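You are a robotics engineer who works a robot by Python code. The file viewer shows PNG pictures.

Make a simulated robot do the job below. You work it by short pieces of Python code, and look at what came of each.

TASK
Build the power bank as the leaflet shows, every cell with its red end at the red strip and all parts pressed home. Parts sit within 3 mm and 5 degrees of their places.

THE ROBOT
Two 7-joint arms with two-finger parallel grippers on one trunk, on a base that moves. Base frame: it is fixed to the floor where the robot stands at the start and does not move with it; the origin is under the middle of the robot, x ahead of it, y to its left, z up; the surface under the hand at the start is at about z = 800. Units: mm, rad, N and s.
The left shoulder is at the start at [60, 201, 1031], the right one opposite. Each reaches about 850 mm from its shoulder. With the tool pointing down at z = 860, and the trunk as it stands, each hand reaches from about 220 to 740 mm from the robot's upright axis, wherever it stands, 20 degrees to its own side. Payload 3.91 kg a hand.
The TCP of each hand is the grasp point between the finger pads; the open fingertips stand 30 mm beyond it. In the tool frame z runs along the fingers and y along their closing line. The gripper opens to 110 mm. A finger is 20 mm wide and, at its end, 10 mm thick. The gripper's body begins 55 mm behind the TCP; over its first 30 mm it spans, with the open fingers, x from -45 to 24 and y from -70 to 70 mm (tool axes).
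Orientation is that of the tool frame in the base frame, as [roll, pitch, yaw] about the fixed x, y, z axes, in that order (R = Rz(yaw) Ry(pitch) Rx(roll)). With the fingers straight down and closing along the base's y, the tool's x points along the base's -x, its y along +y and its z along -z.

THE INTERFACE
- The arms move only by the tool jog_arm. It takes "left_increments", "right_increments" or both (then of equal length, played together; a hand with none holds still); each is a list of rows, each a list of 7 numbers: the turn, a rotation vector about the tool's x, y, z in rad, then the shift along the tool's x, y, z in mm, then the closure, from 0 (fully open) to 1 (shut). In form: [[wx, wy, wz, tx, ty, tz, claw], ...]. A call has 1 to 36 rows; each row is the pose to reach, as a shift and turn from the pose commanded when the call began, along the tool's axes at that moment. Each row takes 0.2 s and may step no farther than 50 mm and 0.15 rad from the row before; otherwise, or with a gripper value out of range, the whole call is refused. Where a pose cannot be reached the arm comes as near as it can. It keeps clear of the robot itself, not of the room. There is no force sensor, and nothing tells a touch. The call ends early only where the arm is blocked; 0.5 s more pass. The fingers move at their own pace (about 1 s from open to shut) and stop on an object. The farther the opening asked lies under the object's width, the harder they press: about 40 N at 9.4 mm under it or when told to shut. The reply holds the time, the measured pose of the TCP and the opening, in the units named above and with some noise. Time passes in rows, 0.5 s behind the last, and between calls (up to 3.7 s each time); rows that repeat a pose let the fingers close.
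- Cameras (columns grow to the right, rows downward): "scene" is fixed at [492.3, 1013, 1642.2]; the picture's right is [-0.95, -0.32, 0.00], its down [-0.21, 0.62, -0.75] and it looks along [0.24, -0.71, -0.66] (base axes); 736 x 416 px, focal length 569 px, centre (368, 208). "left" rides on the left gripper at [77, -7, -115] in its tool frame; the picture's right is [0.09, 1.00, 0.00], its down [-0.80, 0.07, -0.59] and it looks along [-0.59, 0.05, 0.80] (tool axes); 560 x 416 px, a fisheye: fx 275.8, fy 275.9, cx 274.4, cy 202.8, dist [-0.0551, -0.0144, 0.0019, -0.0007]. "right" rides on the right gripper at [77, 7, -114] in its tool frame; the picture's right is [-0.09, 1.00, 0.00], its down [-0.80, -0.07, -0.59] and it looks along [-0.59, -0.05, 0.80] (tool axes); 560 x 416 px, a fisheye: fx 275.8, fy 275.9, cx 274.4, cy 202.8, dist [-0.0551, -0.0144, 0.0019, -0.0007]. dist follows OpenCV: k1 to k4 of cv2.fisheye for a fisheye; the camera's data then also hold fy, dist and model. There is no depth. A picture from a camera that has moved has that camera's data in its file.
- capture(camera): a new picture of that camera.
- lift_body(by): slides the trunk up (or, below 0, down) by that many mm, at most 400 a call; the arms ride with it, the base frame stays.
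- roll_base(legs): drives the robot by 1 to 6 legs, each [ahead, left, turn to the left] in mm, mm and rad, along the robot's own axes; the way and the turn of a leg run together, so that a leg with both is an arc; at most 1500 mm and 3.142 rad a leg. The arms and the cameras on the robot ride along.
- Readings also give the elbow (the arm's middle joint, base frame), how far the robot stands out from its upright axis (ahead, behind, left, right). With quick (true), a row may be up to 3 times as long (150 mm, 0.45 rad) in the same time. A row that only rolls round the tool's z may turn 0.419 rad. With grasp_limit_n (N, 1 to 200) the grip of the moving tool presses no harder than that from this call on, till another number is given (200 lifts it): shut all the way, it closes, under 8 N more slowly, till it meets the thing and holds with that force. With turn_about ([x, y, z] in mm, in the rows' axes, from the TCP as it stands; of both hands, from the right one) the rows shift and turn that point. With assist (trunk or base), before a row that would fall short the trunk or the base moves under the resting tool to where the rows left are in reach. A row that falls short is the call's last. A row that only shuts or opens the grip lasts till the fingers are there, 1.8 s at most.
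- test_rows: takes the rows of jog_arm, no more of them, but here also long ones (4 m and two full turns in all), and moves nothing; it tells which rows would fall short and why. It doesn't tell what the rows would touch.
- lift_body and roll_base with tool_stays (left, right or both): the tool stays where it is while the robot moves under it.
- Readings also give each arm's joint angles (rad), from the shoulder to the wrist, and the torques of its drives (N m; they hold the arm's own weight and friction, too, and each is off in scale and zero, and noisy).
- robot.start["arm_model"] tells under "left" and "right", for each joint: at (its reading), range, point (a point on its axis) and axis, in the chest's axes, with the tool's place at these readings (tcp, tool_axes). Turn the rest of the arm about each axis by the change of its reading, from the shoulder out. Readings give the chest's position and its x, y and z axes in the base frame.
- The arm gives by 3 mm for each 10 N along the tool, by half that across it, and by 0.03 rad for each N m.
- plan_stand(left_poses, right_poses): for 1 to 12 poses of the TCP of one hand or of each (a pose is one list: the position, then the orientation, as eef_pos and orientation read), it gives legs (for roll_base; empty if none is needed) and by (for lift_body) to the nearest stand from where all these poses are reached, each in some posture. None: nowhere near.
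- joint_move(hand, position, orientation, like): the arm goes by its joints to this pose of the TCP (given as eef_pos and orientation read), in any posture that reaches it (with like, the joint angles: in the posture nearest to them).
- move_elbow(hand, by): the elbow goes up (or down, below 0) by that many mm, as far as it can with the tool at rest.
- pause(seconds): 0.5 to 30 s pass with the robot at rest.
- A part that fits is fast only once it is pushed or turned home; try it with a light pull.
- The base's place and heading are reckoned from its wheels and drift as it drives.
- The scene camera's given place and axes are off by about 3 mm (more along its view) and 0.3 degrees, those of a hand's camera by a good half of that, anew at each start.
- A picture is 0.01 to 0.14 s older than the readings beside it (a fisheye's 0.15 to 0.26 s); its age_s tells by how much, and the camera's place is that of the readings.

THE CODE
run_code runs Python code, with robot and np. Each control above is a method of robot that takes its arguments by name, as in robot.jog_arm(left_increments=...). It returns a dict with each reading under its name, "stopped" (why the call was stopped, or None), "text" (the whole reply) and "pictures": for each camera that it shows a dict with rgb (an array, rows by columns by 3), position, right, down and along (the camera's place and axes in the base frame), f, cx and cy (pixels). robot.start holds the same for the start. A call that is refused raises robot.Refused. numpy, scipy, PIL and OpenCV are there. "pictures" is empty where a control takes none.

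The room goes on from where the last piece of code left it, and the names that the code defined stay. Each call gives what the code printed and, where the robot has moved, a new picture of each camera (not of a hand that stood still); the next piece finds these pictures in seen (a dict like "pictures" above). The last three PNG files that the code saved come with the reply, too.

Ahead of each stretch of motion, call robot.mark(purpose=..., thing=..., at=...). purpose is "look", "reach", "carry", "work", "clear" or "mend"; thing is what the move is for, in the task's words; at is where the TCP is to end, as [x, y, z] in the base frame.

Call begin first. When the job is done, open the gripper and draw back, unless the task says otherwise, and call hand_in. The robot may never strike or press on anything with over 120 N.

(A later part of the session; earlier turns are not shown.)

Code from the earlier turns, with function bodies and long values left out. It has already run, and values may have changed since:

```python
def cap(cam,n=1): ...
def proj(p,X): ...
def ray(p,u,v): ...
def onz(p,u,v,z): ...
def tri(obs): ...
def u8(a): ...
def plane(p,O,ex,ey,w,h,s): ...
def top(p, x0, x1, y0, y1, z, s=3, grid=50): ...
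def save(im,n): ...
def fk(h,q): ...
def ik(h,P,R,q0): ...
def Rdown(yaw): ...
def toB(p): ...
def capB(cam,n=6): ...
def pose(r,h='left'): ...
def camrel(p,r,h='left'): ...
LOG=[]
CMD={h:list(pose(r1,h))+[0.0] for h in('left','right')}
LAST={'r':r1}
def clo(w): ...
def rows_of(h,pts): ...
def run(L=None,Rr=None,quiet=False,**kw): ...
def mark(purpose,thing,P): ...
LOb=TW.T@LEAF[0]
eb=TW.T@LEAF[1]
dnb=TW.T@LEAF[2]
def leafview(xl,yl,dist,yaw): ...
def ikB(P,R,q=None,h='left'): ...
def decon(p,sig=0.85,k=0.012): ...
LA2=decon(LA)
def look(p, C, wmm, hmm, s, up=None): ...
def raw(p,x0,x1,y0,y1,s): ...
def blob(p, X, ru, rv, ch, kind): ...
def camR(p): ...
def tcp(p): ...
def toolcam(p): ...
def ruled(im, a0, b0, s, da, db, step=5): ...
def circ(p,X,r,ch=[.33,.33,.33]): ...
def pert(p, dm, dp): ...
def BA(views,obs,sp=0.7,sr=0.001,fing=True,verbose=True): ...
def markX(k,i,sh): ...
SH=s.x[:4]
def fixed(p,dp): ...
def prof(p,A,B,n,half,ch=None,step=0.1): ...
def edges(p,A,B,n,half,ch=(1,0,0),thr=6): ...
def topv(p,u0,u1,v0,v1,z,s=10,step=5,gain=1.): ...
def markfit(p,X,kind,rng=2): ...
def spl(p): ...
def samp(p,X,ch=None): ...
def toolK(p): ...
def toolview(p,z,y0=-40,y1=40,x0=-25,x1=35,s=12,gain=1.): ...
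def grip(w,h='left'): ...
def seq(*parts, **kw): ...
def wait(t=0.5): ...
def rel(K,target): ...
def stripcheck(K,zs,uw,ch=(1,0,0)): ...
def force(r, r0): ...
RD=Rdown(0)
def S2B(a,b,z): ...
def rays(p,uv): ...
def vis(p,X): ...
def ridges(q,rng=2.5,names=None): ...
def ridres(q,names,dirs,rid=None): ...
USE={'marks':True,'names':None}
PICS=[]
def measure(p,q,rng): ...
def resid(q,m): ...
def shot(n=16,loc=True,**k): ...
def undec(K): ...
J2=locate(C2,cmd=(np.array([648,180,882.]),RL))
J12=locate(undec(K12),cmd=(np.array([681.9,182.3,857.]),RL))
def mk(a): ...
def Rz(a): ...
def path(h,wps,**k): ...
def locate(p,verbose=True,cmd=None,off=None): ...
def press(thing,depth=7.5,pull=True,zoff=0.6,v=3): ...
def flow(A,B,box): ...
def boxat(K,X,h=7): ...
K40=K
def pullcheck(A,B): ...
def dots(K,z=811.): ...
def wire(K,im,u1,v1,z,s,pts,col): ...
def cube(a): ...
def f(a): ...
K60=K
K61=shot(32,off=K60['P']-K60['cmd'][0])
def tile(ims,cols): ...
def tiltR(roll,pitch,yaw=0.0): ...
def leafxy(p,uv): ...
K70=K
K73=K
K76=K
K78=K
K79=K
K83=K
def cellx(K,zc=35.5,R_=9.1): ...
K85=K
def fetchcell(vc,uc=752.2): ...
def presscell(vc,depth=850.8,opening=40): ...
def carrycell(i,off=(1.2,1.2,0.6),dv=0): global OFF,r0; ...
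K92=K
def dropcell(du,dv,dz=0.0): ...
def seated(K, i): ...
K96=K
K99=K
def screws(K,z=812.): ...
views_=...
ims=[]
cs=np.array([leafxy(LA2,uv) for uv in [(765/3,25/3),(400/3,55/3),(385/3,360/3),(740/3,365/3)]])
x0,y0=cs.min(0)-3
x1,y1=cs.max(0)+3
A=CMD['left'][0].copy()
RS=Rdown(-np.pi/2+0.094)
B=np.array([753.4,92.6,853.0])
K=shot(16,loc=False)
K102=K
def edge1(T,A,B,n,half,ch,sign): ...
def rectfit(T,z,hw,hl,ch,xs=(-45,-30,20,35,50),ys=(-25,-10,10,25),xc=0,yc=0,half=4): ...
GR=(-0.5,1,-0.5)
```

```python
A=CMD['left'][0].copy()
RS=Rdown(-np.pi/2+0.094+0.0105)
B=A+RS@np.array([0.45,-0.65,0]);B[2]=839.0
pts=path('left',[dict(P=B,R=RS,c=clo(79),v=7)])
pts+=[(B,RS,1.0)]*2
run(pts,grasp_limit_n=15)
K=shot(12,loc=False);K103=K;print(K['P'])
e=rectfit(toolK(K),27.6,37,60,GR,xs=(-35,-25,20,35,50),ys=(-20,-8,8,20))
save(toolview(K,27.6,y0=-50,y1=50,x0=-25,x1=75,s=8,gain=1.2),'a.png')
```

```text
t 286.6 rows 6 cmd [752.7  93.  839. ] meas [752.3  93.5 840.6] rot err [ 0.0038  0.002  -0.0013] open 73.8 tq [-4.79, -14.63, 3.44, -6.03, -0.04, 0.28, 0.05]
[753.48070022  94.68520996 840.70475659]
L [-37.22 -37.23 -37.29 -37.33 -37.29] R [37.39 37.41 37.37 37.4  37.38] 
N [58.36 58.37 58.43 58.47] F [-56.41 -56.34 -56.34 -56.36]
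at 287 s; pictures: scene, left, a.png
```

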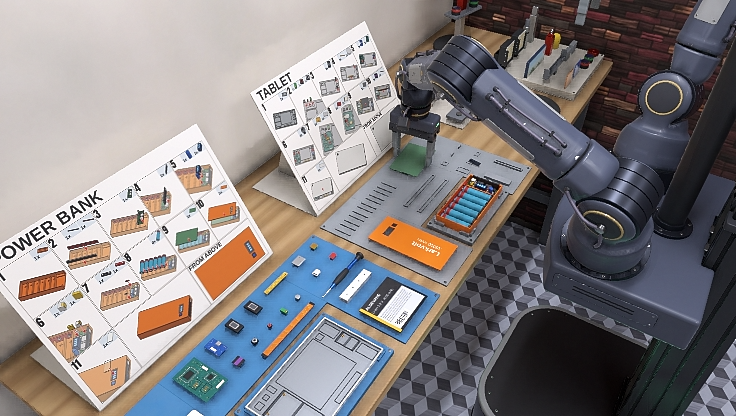

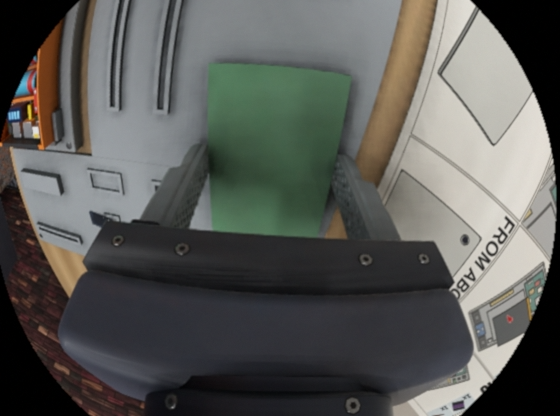

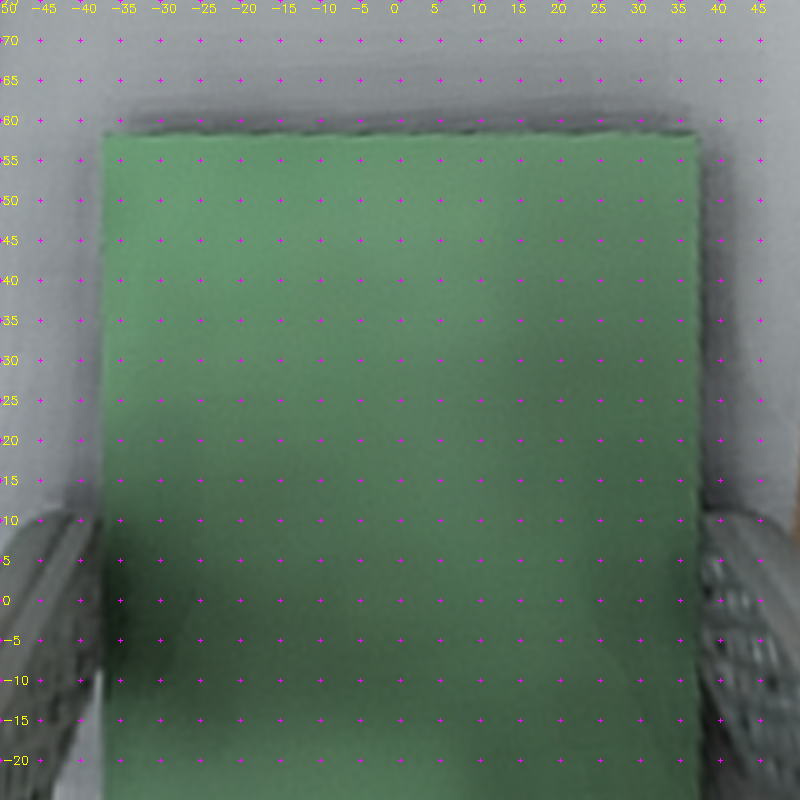

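```python
print(SH)
A=CMD['left'][0].copy()
OFF=np.array([1.0,0.7,0.6])
B=np.array([558.75,205.7,867.0])-OFF
RP=Rdown(-np.pi/2+SH[3]-0.0015)
mark('carry','green sheet',B-[0,0,1.5])
run(path('left',[dict(P=A+[0,0,16],v=12),dict(P=[732,103,878]),dict(P=[570,198,886],R=RP),dict(P=B+[0,0,8],v=20),dict(P=B,v=6)]))
r0=wait()
USE['marks']=False;USE['names']=['near','far','end']
K=shot(16);K104=K
e=rectfit(toolK(K),27.6,37,59,GR,xs=(-35,-25,20,35,50),ys=(-20,-8,8,20))
save(topv(K,510,607,185,280,835.5,s=11,gain=1.3),'a.png')
```

```text
[ 5.58706391e+02  2.00671933e+02  8.15343639e+02 -1.57529064e-03]
t 289.1 rows 10 cmd [557.8 205.  866.4] meas [556.  205.7 867.4] rot err [ 0.003  -0.0006  0.0073] open 73.8 tq [-3.65, -8.24, 2.47, -4.79, -0.03, 0.08, 0.1]
t 289.6 meas [556.  205.4 867.2] open 73.8 tq [-3.03, -9.24, 2.81, -5.1, 0.05, 0.24, 0.08]
marks 0 ridges 5 P [557.78 205.47 867.08] sd [0.32 0.17 0.9 ] -cam [ 0.1   0.38 -0.76] -cmd [0.03 0.47 0.68] rot [ 0.9 -0.6  3.7] cost 0.6
L [-37.13 -37.15 -37.08 -37.14 -37.03] R [37.2  37.33 37.31 37.34 37.33] 
N [58.85 58.92 58.98 58.79] F [-56.03 -55.88 -55.82 -55.87]
at 290 s; pictures: scene, left, a.png
```

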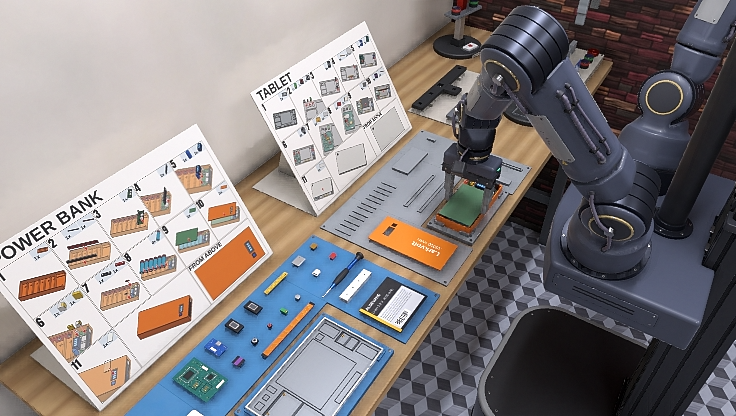

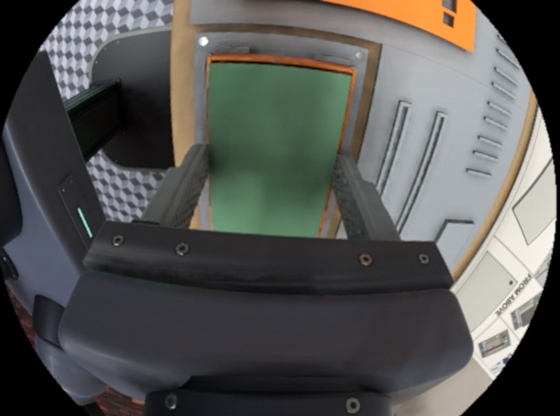

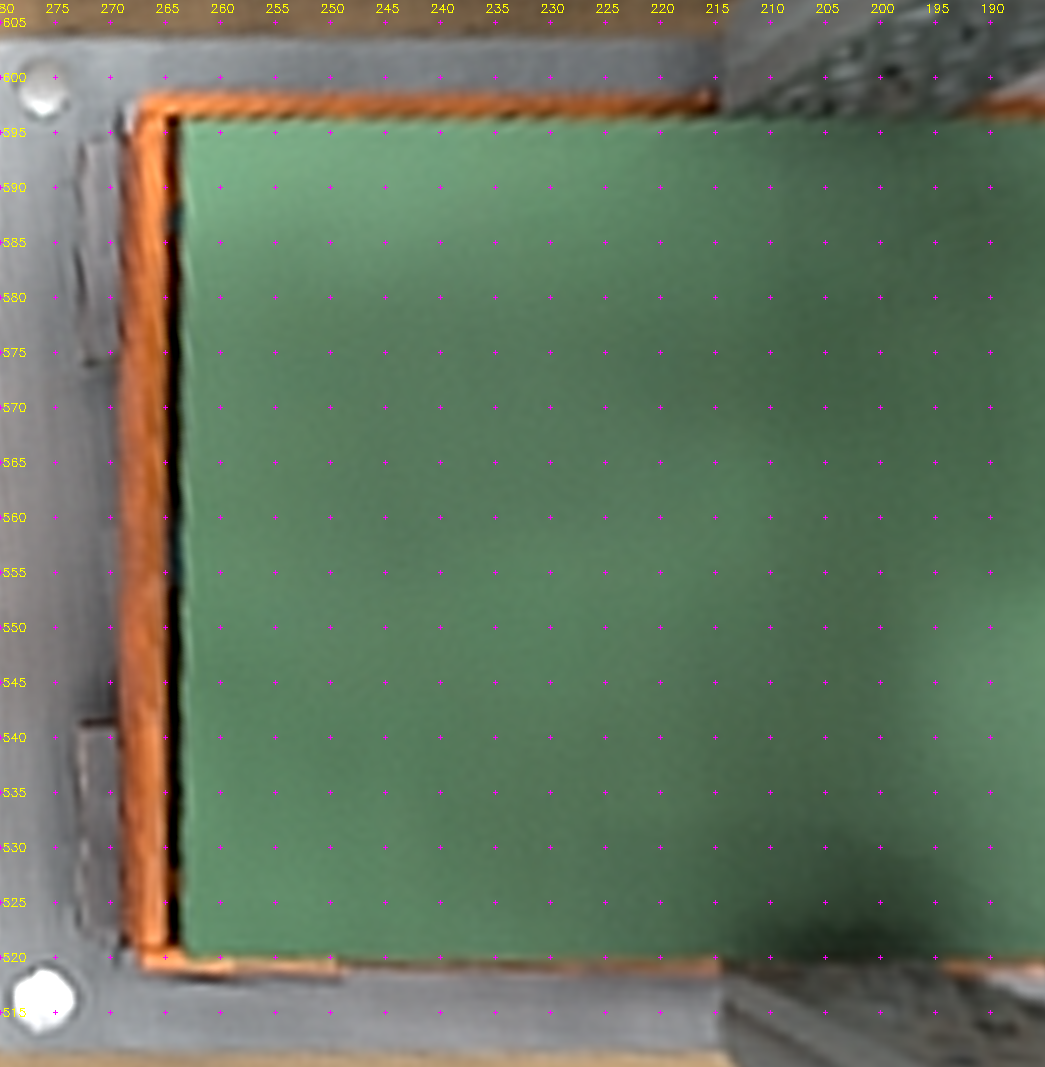

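```python
OR=(1,0,-1)
def sheetoff(K,zr,zs=27.6):
    T=toolK(K);xs=np.array([-40,-30,22,32,42,52.])
    Ls=np.array([edge1(T,[x-4,-37.2,zs],[x+4,-37.2,zs],[0,1,0],2,(-1,1,0),1)[0] for x in xs]);Rs=np.array([edge1(T,[x-4,37.2,zs],[x+4,37.2,zs],[0,1,0],2,(-1,1,0),-1)[0] for x in xs])
    Lr=np.array([edge1(T,[x-4,-40,zr],[x+4,-40,zr],[0,1,0],2.5,OR,1)[0] for x in xs]);Rr=np.array([edge1(T,[x-4,40,zr],[x+4,40,zr],[0,1,0],2.5,OR,-1)[0] for x in xs])
    print('sheet',np.round(Ls,2),np.round(Rs,2));print('rim',np.round(Lr,2),np.round(Rr,2))
    d=(Lr+Rr)/2-(Ls+Rs)/2;print('rim centre - sheet centre',np.round(d,2),'fit',np.round(np.polyfit(xs,d,1),4))
sheetoff(K104,31.6)
```

```text
sheet [-36.84 -37.09 -36.92 -36.99 -36.99 -36.91] [37.16 37.24 37.33 37.4  37.37 37.41]
rim [-39.51 -39.55 -39.38 -39.3  -39.34 -39.3 ] [40.63 40.57 40.62 40.67 40.68 40.75]
rim centre - sheet centre [0.4  0.43 0.42 0.48 0.48 0.47] fit [0.0007 0.4394]
at 290 s; pictures: none, as the robot has not moved
```

```python
A=CMD['left'][0].copy()
B=A+[0.5,-0.3,-1.3]
seq([dict(P=B,v=1.0)],quiet=True)
r=wait();print('F',force(r,r0))
K=shot(16);K105=K
sheetoff(K,K['P'][2]-835.5)
save(topv(K,510,607,185,280,835.5,s=9,gain=1.3),'a.png')
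```

```text
t 290.8 meas [557.3 205.5 865.4] open 73.8 tq [-3.06, -9.11, 2.73, -4.88, 0.04, 0.21, 0.07]
F [-0.   0.1  0.9]
marks 0 ridges 8 P [559.25 205.35 864.64] sd [0.16 0.15 0.53] -cam [ 0.51  0.08 -2.51] -cmd [ 1.    0.65 -0.46] rot [ 2.1 -1.2  4.7] cost 1.6
sheet [-37.35 -37.44 -37.43 -37.37 -37.31 -37.31] [36.93 37.05 37.15 37.17 37.18 37.19]
rim [-39.99 -39.87 -39.69 -39.74 -39.74 -39.67] [39.31 39.32 39.29 39.28 39.29 39.32]
rim centre - sheet centre [-0.14 -0.08 -0.06 -0.13 -0.16 -0.11] fit [-0.0002 -0.1088]
at 291 s; pictures: scene, a.png
```

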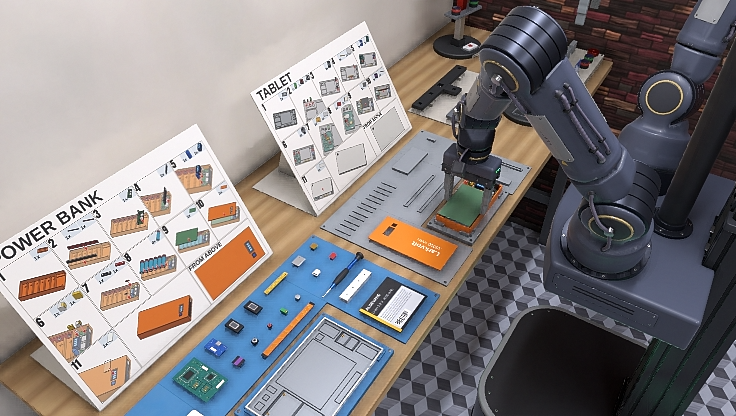

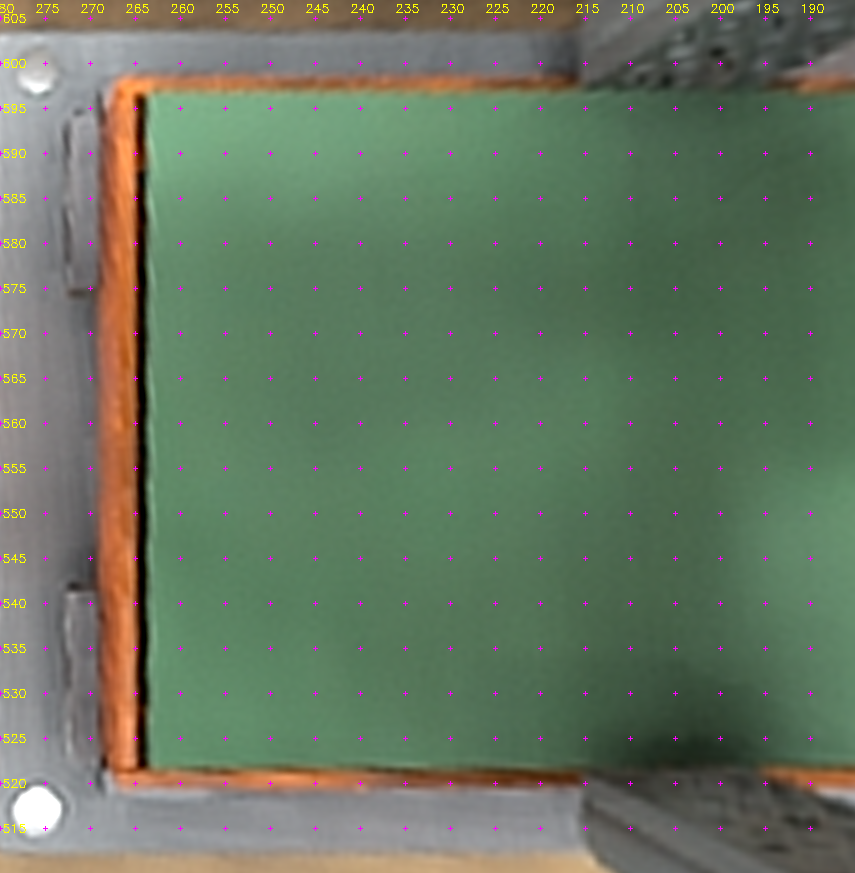

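```python
A=CMD['left'][0].copy();R=CMD['left'][1]
run([(A,R,clo(79))]*2,quiet=True)
r=wait()
K=shot(16);K106=K
sheetoff(K,K['P'][2]-835.5,K['P'][2]-834.4)
save(topv(K,510,607,140,280,835.5,s=8,gain=1.3),'a.png')
```

```text
t 292.2 meas [557.5 205.2 865.4] open 79.0 tq [-3.14, -9.08, 2.7, -4.84, 0.02, 0.19, 0.07]
marks 0 ridges 16 P [559.48 205.18 865.49] sd [0.1  0.11 0.31] -cam [ 0.47  0.17 -1.72] -cmd [1.23 0.48 0.39] rot [ 2.6 -0.1  5. ] cost 1.2
sheet [-37.95 -37.54 -37.75 -37.59 -37.67 -37.59] [36.73 36.78 36.94 37.02 37.02 37.01]
rim [-40.39 -40.29 -40.21 -40.2  -40.17 -40.06] [38.97 38.99 39.15 39.18 39.17 39.23]
rim centre - sheet centre [-0.1  -0.28 -0.13 -0.22 -0.18 -0.12] fit [ 0.0002 -0.1735]
at 292 s; pictures: scene, left, a.png
```

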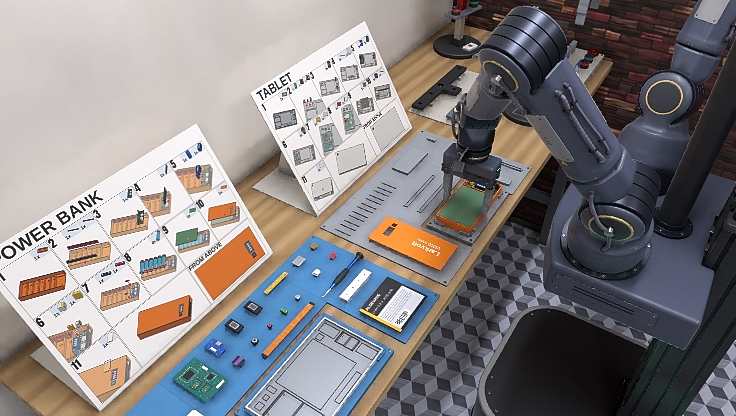

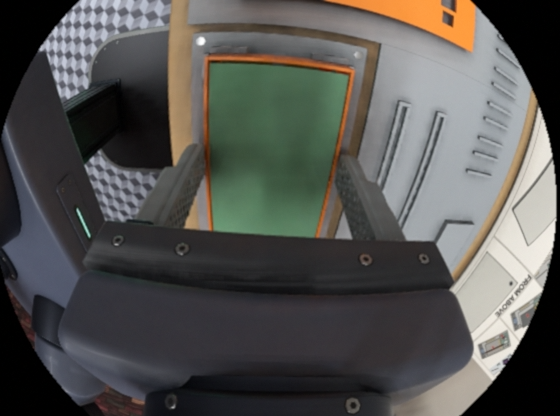

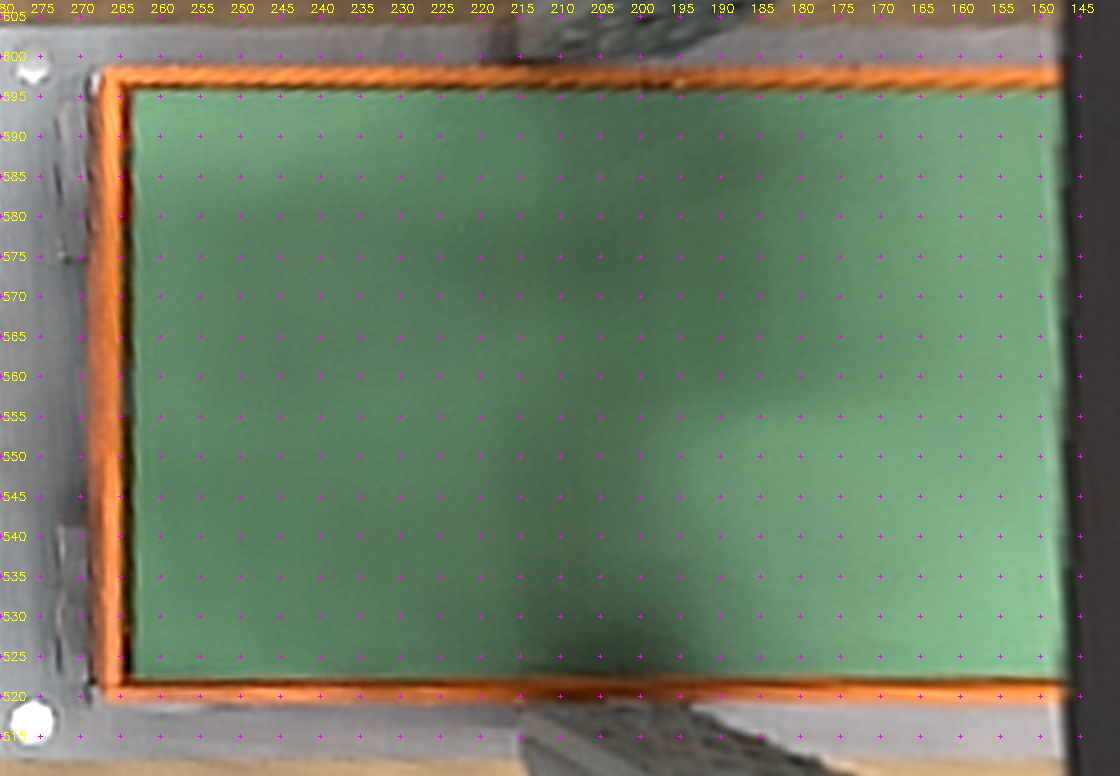

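```python
A=CMD['left'][0].copy();R=CMD['left'][1]
up=np.array([A[0]-0.5,A[1]-1.5,867.0]);B=np.array([up[0],up[1],852.5])
mark('work','green sheet',[up[0],up[1],864])
pts=[(up,R,clo(40))]*3
keep=list(CMD['left']);CMD['left']=list(pts[-1]);pts+=path('left',[dict(P=B,v=4.5)]);CMD['left']=keep
r=run(pts+[pts[-1]],quiet=True);print('F',force(r,r0))
K=shot(16);K107=K
save(topv(K,510,607,140,280,835.5,s=6,gain=1.3),'a.png')
cf=[k for k in PICS if k['P'][0]>740 and k['P'][1]>240]
print([np.round(k['P']).tolist() for k in cf])
ims=[topv(k_,515,705,297,397,816,s=3.6,step=10,gain=1.1) for k_ in (K99,K96,cf[2],cf[4],cf[6],cf[-1])]
save(tile(ims,3),'b.png')
ims=[look(k_,[540,307,812],70,40,12) for k_ in (K79,K73,K76)]+[look(K92,[560,307,812],70,40,12),look(K60,[680,307,812],70,40,12),look(K79,[680,307,812],70,40,12)]
save(tile(ims,2),'c.png')
```

```text
F [-3.7  2.4 29.6]
marks 0 ridges 13 P [558.39 203.24 863.12] sd [0.1  0.1  0.31] -cam [ 1.02  0.51 -0.1 ] -cmd [ 0.64  0.04 10.62] rot [3.7 0.  2.3] cost 0.5
[[752.0, 250.0, 849.0], [752.0, 282.0, 851.0], [753.0, 282.0, 850.0], [753.0, 316.0, 849.0], [753.0, 316.0, 849.0], [752.0, 351.0, 849.0], [751.0, 350.0, 850.0], [751.0, 384.0, 850.0], [752.0, 386.0, 851.0]]
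at 300 s; pictures: scene, left, a.png, b.png, c.png
```

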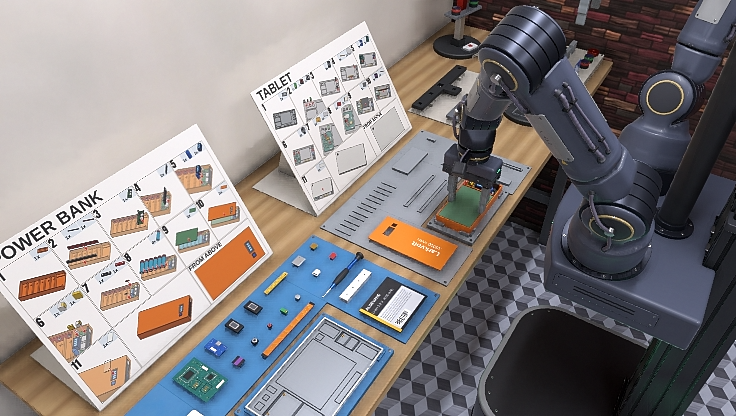

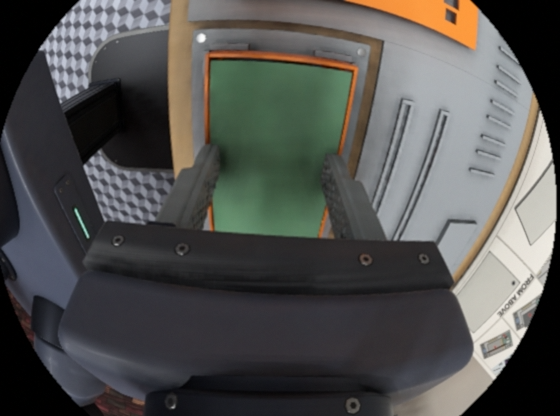

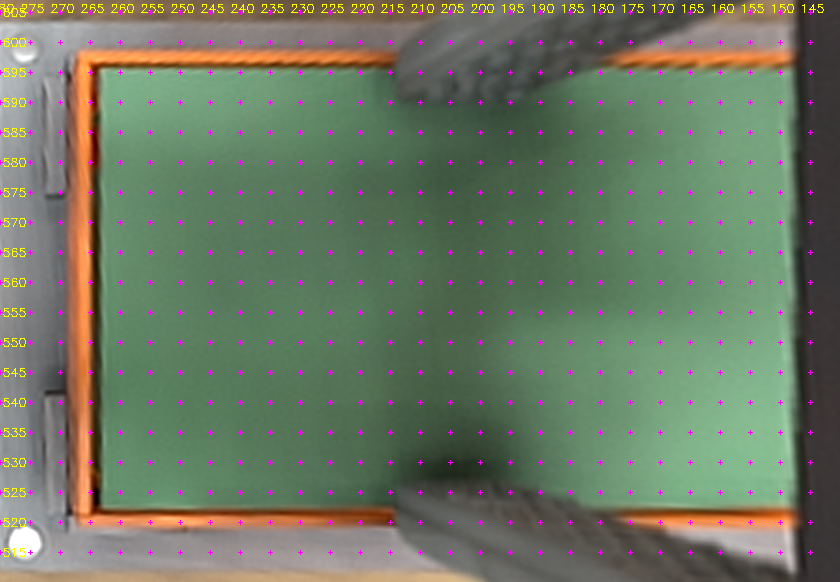

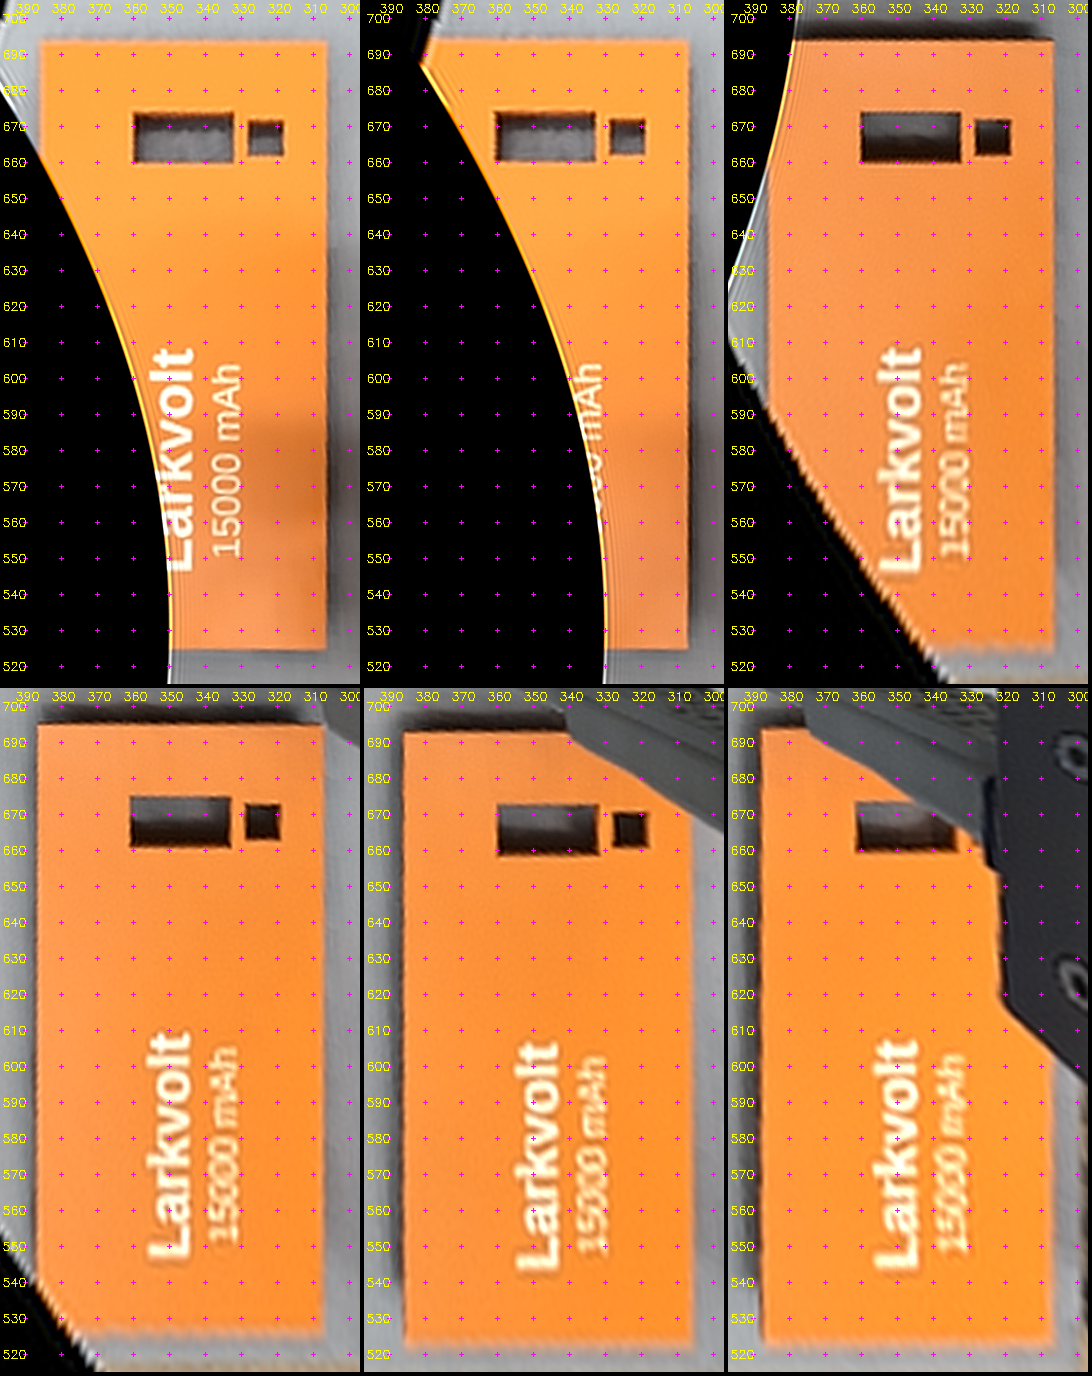

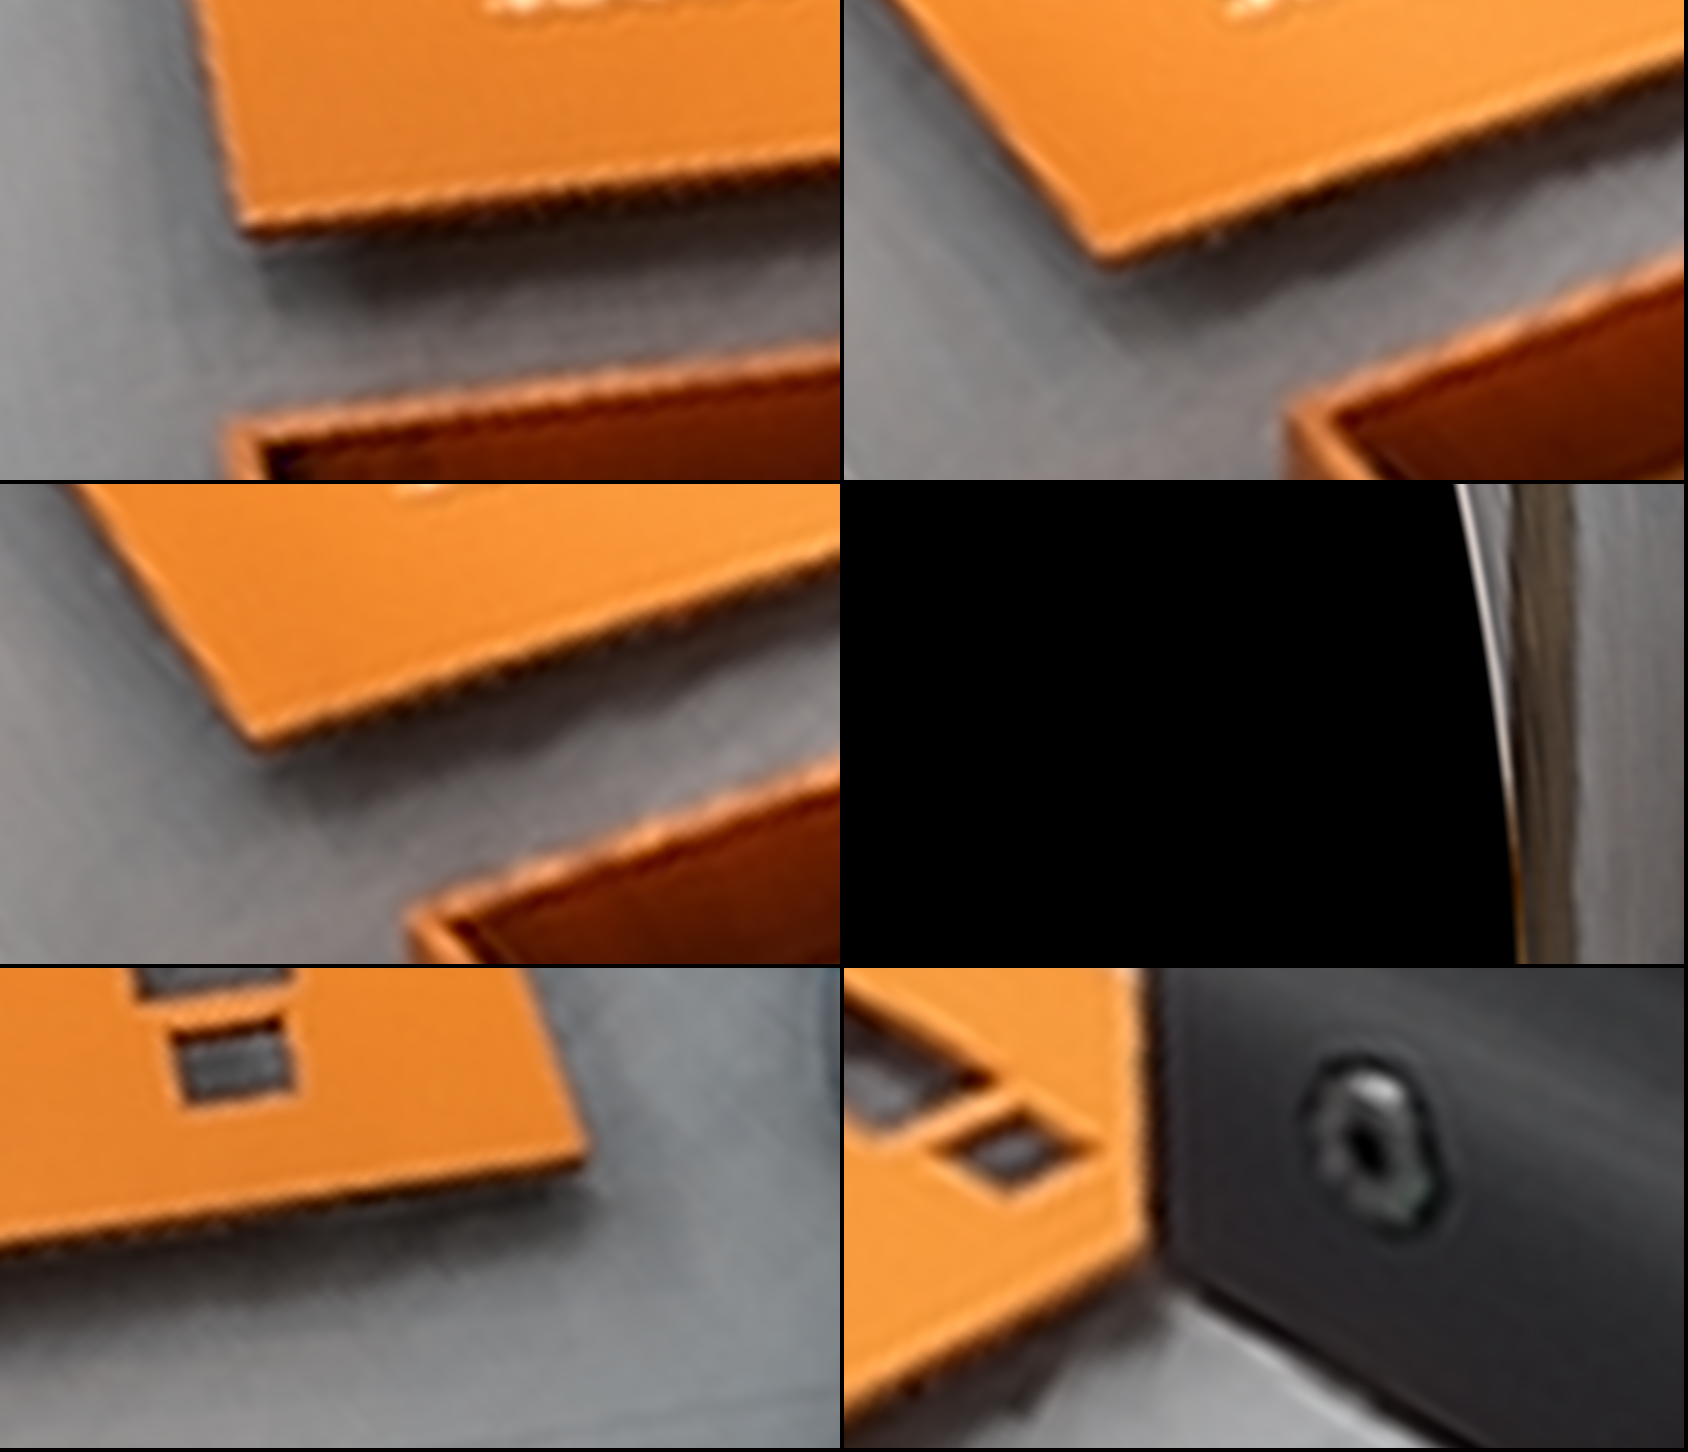

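```python
print(LAST['r']['text'])
save(toolview(K107,30,y0=-55,y1=55,x0=-25,x1=25,s=11,gain=1.3),'a.png')
for e_ in LOG[-12:]: print(np.round(e_[0],1),e_[2]['clock'],e_[2]['left_opening'])
```

```text
clock: 294.5
left_eef_pos: [589.1, 57.2, 863.7]
left_orientation: [3.14, -0.004, 1.317]
left_opening: 63.9
left_joint angles: [0.099, 0.55, 0.419, 2.19, -0.876, 0.757, -0.546]
left_joint torques: [-1.42, -1.75, -0.28, -2.36, -0.3, -0.57, 0.08]
left_elbow: [526.2, 261.5, 1296.8]
right_eef_pos: [416.3, -460.1, 1105.0]
right_orientation: [3.14, -0.002, 2.881]
right_opening: 109.9
right_joint angles: [0.162, -0.119, -0.182, 1.698, -0.353, 1.449, -0.319]
right_joint torques: [-1.6, -5.74, 2.9, -7.39, 0.07, 0.15, 0.08]
right_elbow: [155.8, -288.5, 1351.0]
left joints allow a turn about the tool's z of: [2.793, -5.411]
trunk travel left (down, up): [-475.0, 115.0]
robot x, y, heading: [216.0, 18.2, -0.259]
stands out: [405.0, 287.0, 389.0, 478.0]
chest position: [216.4, 13.9, 1031.5]
chest axes: [[0.9666, -0.2562, 0.0001], [0.2562, 0.9666, 0.0006], [-0.0003, -0.0006, 1.0]]
[558.6 232.6 850.8] 269.4 40.0
[752.3 384.4 849. ] 272.5 71.7
[752.3 384.4 849. ] 273.5 63.9
[558.3 253.8 865.2] 276.4 63.9
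[558.3 255.9 865.2] 278.0 67.9
[558.3 253.3 850.8] 279.9 40.6
[753.4  92.6 853. ] 283.0 83.7
[752.7  93.  839. ] 286.6 73.8
[557.8 205.  866.4] 289.1 73.8
[558.2 204.7 865.1] 290.3 73.8
[558.2 204.7 865.1] 291.7 79.0
[557.8 203.2 852.5] 294.5 63.9
at 300 s; pictures: a.png
```

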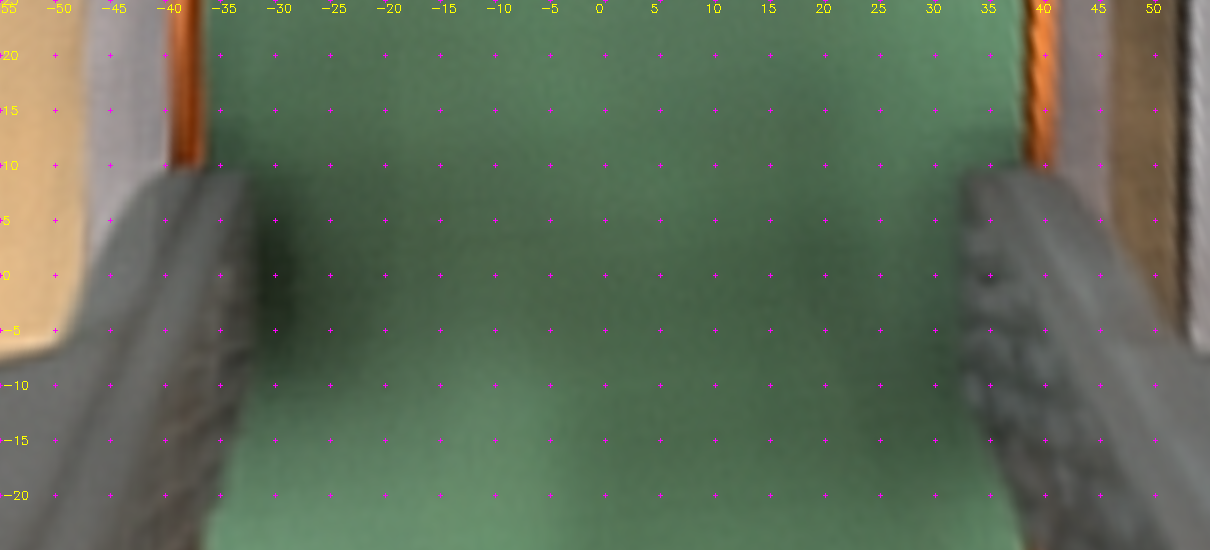

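```python
print([(np.round(e_[0][1]),e_[2]['left_opening']) for e_ in LOG if abs(e_[0][2]-850.8)<.01])
A=CMD['left'][0].copy();R=CMD['left'][1]
up=np.array([A[0],A[1],867.0]);B=A.copy()
mark('mend','green sheet',[up[0],up[1],864])
keep=list(CMD['left'])
pts=path('left',[dict(P=up,v=10)])+[(up,R,clo(30))]*2
CMD['left']=keep
r=run(pts,quiet=True,grasp_limit_n=30);print(r['left_opening'])
if r['left_opening']<45:
    mark('work','green sheet',[up[0],up[1],864])
    pts=path('left',[dict(P=B,v=4.5)])
    r=run(pts+[pts[-1]],quiet=True);print('F',force(r,r0),r['left_opening'])
K=shot(16);K108=K
save(topv(K,510,607,140,280,835.5,s=6,gain=1.3),'a.png')
```

```text
[(np.float64(99.0), 7.9), (np.float64(145.0), 40.1), (np.float64(167.0), 40.0), (np.float64(188.0), 39.9), (np.float64(211.0), 40.3), (np.float64(233.0), 40.0), (np.float64(253.0), 40.6)]
29.8
F [-1.8  5.7 27.4] 29.8
marks 0 ridges 14 P [558.99 204.82 862.55] sd [0.1  0.11 0.32] -cam [ 0.75  0.63 -1.41] -cmd [ 1.24  1.62 10.05] rot [ 0.7 -2.8 -1.7] cost 2.8
at 303 s; pictures: scene, left, a.png
```

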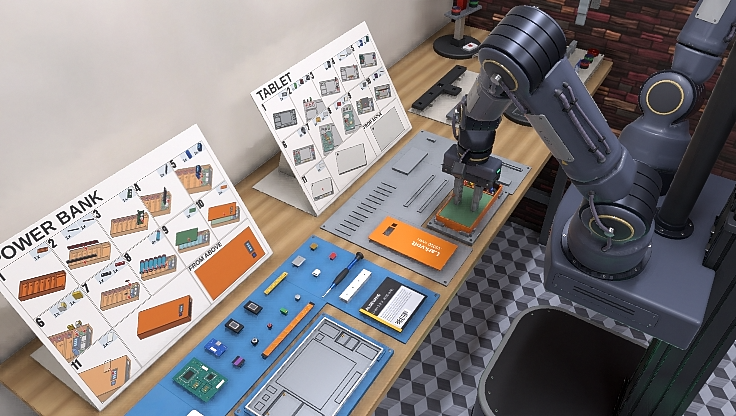

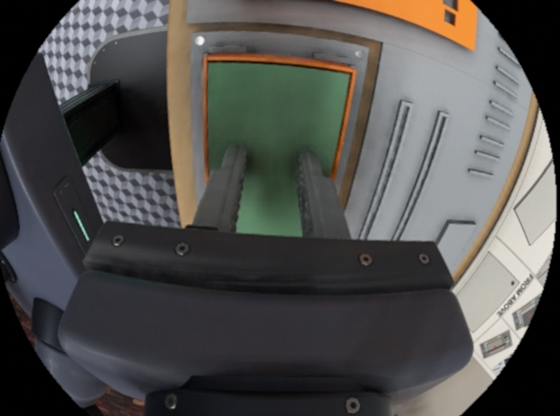

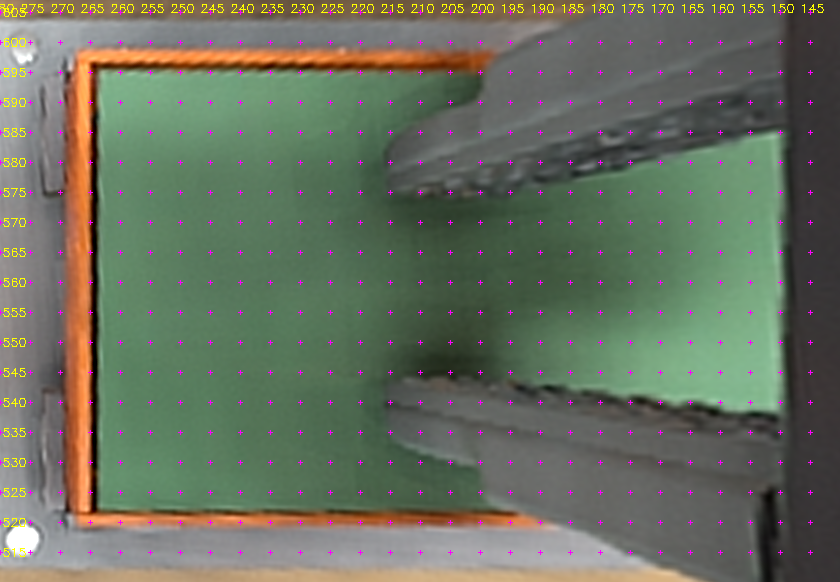

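```python
A=CMD['left'][0].copy()
B=np.array([607.5,345.3,856.0])
mark('reach','lid',B-[0,0,12.5])
run(path('left',[dict(P=[A[0],A[1],876],v=16),dict(P=[585,280,884],R=Rdown(-np.pi/4),c=clo(90)),dict(P=B+[0,0,8],R=RD),dict(P=B,v=12)],w=0.145))
r0=wait()
K=shot(16,loc=False);K109=K;print(K['P'])
e=rectfit(toolK(K),40.4,40,84.7,OR,xs=(-45,-30,20,45,70),ys=(-25,-10,10,25))
save(toolview(K,40.4,y0=-55,y1=55,x0=-70,x1=95,s=6,gain=1.0),'a.png')
```

```text
t 306.4 rows 15 cmd [607.5 345.3 856. ] meas [606.7 347.6 857. ] rot err [ 0.0026 -0.002  -0.0006] open 89.4 tq [-3.11, -10.13, 1.87, -5.28, 0.12, 0.25, 0.11]
t 306.9 meas [606.5 347.6 856.9] open 89.4 tq [-3.31, -10.05, 2.19, -5.32, 0.03, 0.21, 0.05]
[606.96443201 346.45994699 856.58885984]
L [-40.41 -40.34 -40.41 -40.38 -40.42] R [38.88 38.88 39.04 39.16 39.23] 
N [84.08 84.08 84.03 84.  ] F [-81.19 -80.93 -82.6  -81.68]
at 307 s; pictures: scene, left, a.png
```

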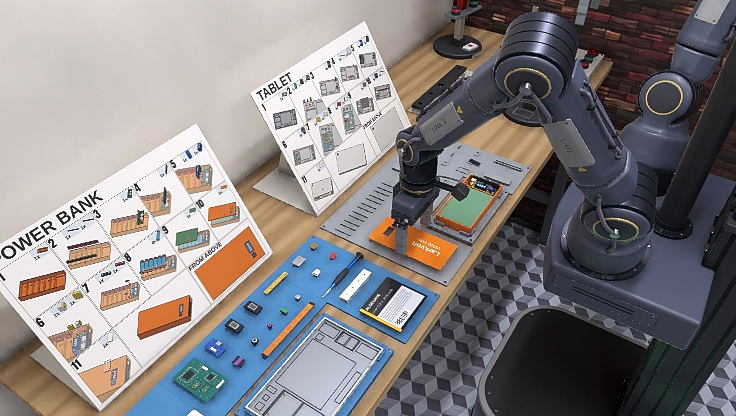

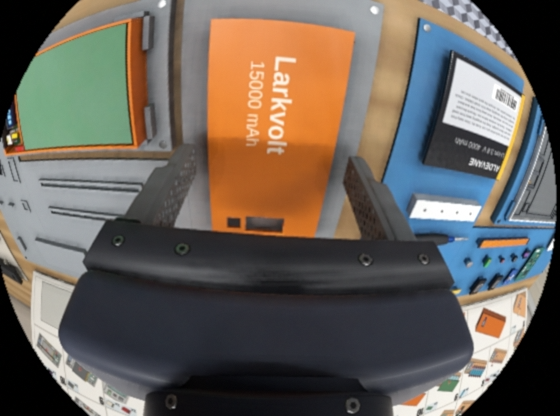

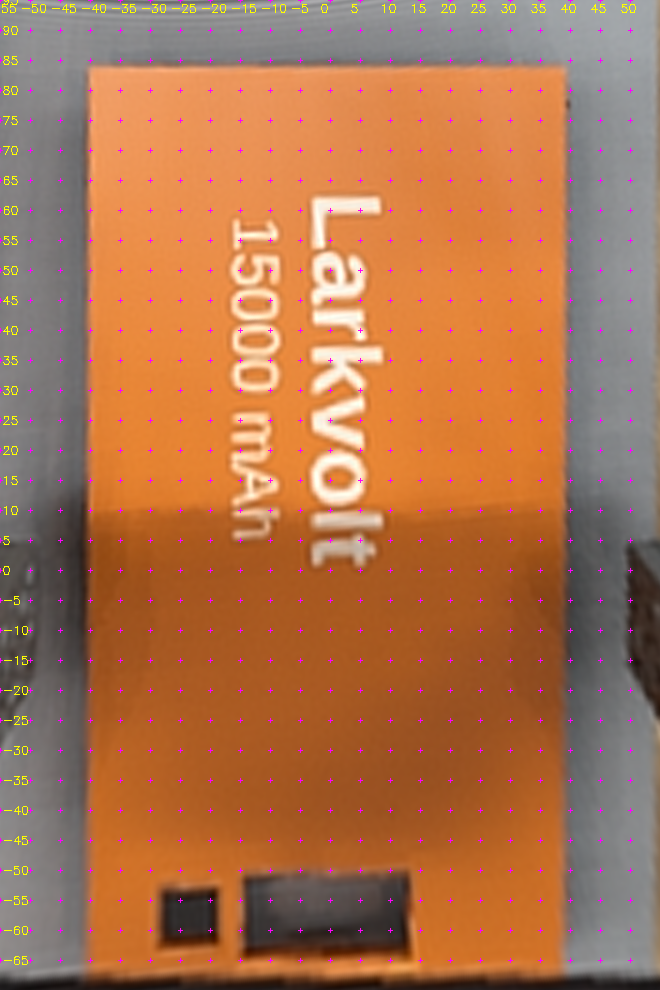

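```python
A=CMD['left'][0].copy()
B=np.array([A[0]+4.6,A[1]-0.7,843.4])
pts=path('left',[dict(P=B,c=clo(85),v=7)])
pts+=[(B,RD,1.0)]*2
run(pts,grasp_limit_n=25)
K=shot(12,loc=False);K110=K;print(K['P'])
e=rectfit(toolK(K),28,40,88.6,OR,xs=(-40,-28,22,45,70),ys=(-25,-10,10,25))
save(toolview(K,28,y0=-55,y1=55,x0=-65,x1=98,s=6,gain=1.0),'a.png')
```

```text
t 309.2 rows 6 cmd [612.1 344.6 843.4] meas [610.3 344.7 845. ] rot err [-0.0006  0.002  -0.0026] open 55.7 tq [-2.49, -10.41, 1.52, -4.68, -0.07, 0.19, 0.04]
[611.28488184 346.48574079 844.18633287]
code146:5: RuntimeWarning: invalid value encountered in scalar divide
  return float((np.array(A)+np.array(B))/2@np.array(n,float)+(w*sx).sum()/w.sum()),float(g[i])
L [-40.32 -38.33 -43.15 -41.01 -38.6 ] R [  nan   nan 38.75 39.75 38.5 ] 
N [87.64 87.69 87.76 87.76] F [-88.39 -86.87 -89.97 -84.86]
at 311 s; pictures: scene, left, a.png
```

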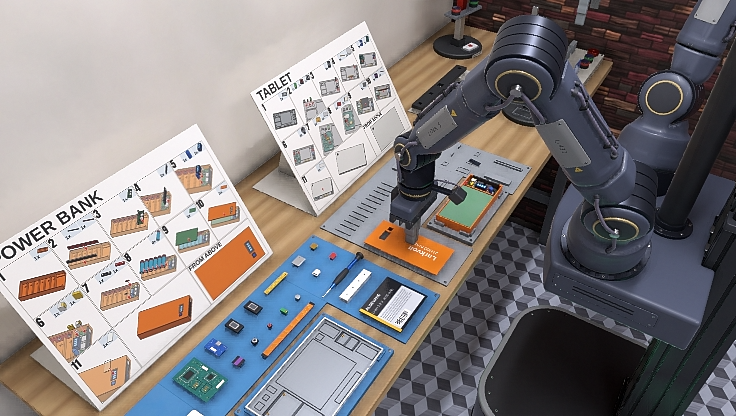

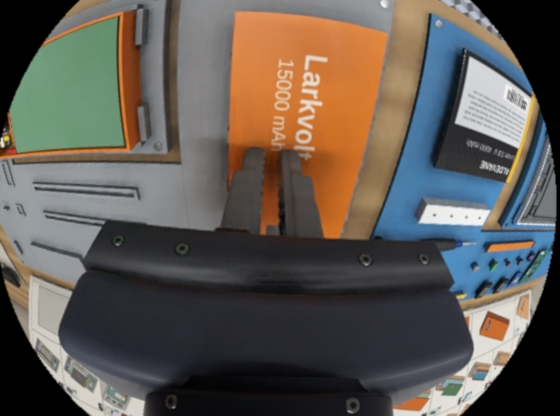

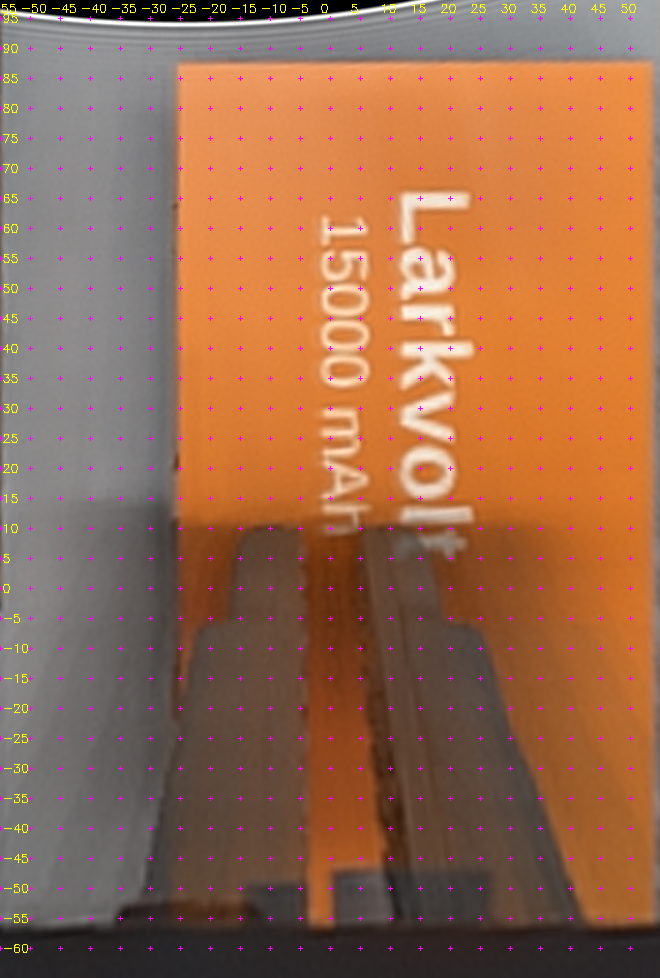

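```python
r=wait()
K=shot(16,loc=False);K111=K;print(K['P'],force(r,r0))
for z in (28,30):
    e=rectfit(toolK(K),z,40,88,OR,xs=(-10,22,45,70),ys=(-15,0,20,40),yc=14.5)
save(toolview(K,30,y0=-45,y1=70,x0=-65,x1=98,s=6,gain=1.0),'a.png')
S=capB('scene',16);save(raw(S,350,470,200,290,9),'b.png')
```

```text
t 311.5 meas [610.4 344.8 845. ] open 0.4 tq [-2.91, -10.02, 1.59, -4.65, -0.01, 0.35, 0.08]
[611.13385034 347.31612749 844.11289153] [ 0.7 -0.6  1.4]
L [-23.92 -23.85 -24.01 -24.  ] R [55.37 55.36 55.36 55.29] 
N [87.62 87.64 87.72 87.78] F [-90.37 -86.75 -89.57 -88.2 ]
L [-24.19 -24.12 -24.29 -24.27] R [56.22 56.2  56.21 56.13] 
N [87.78 87.79 87.87 87.93] F [-91.88 -89.05 -91.8  -90.57]
at 312 s; pictures: scene, a.png, b.png
```

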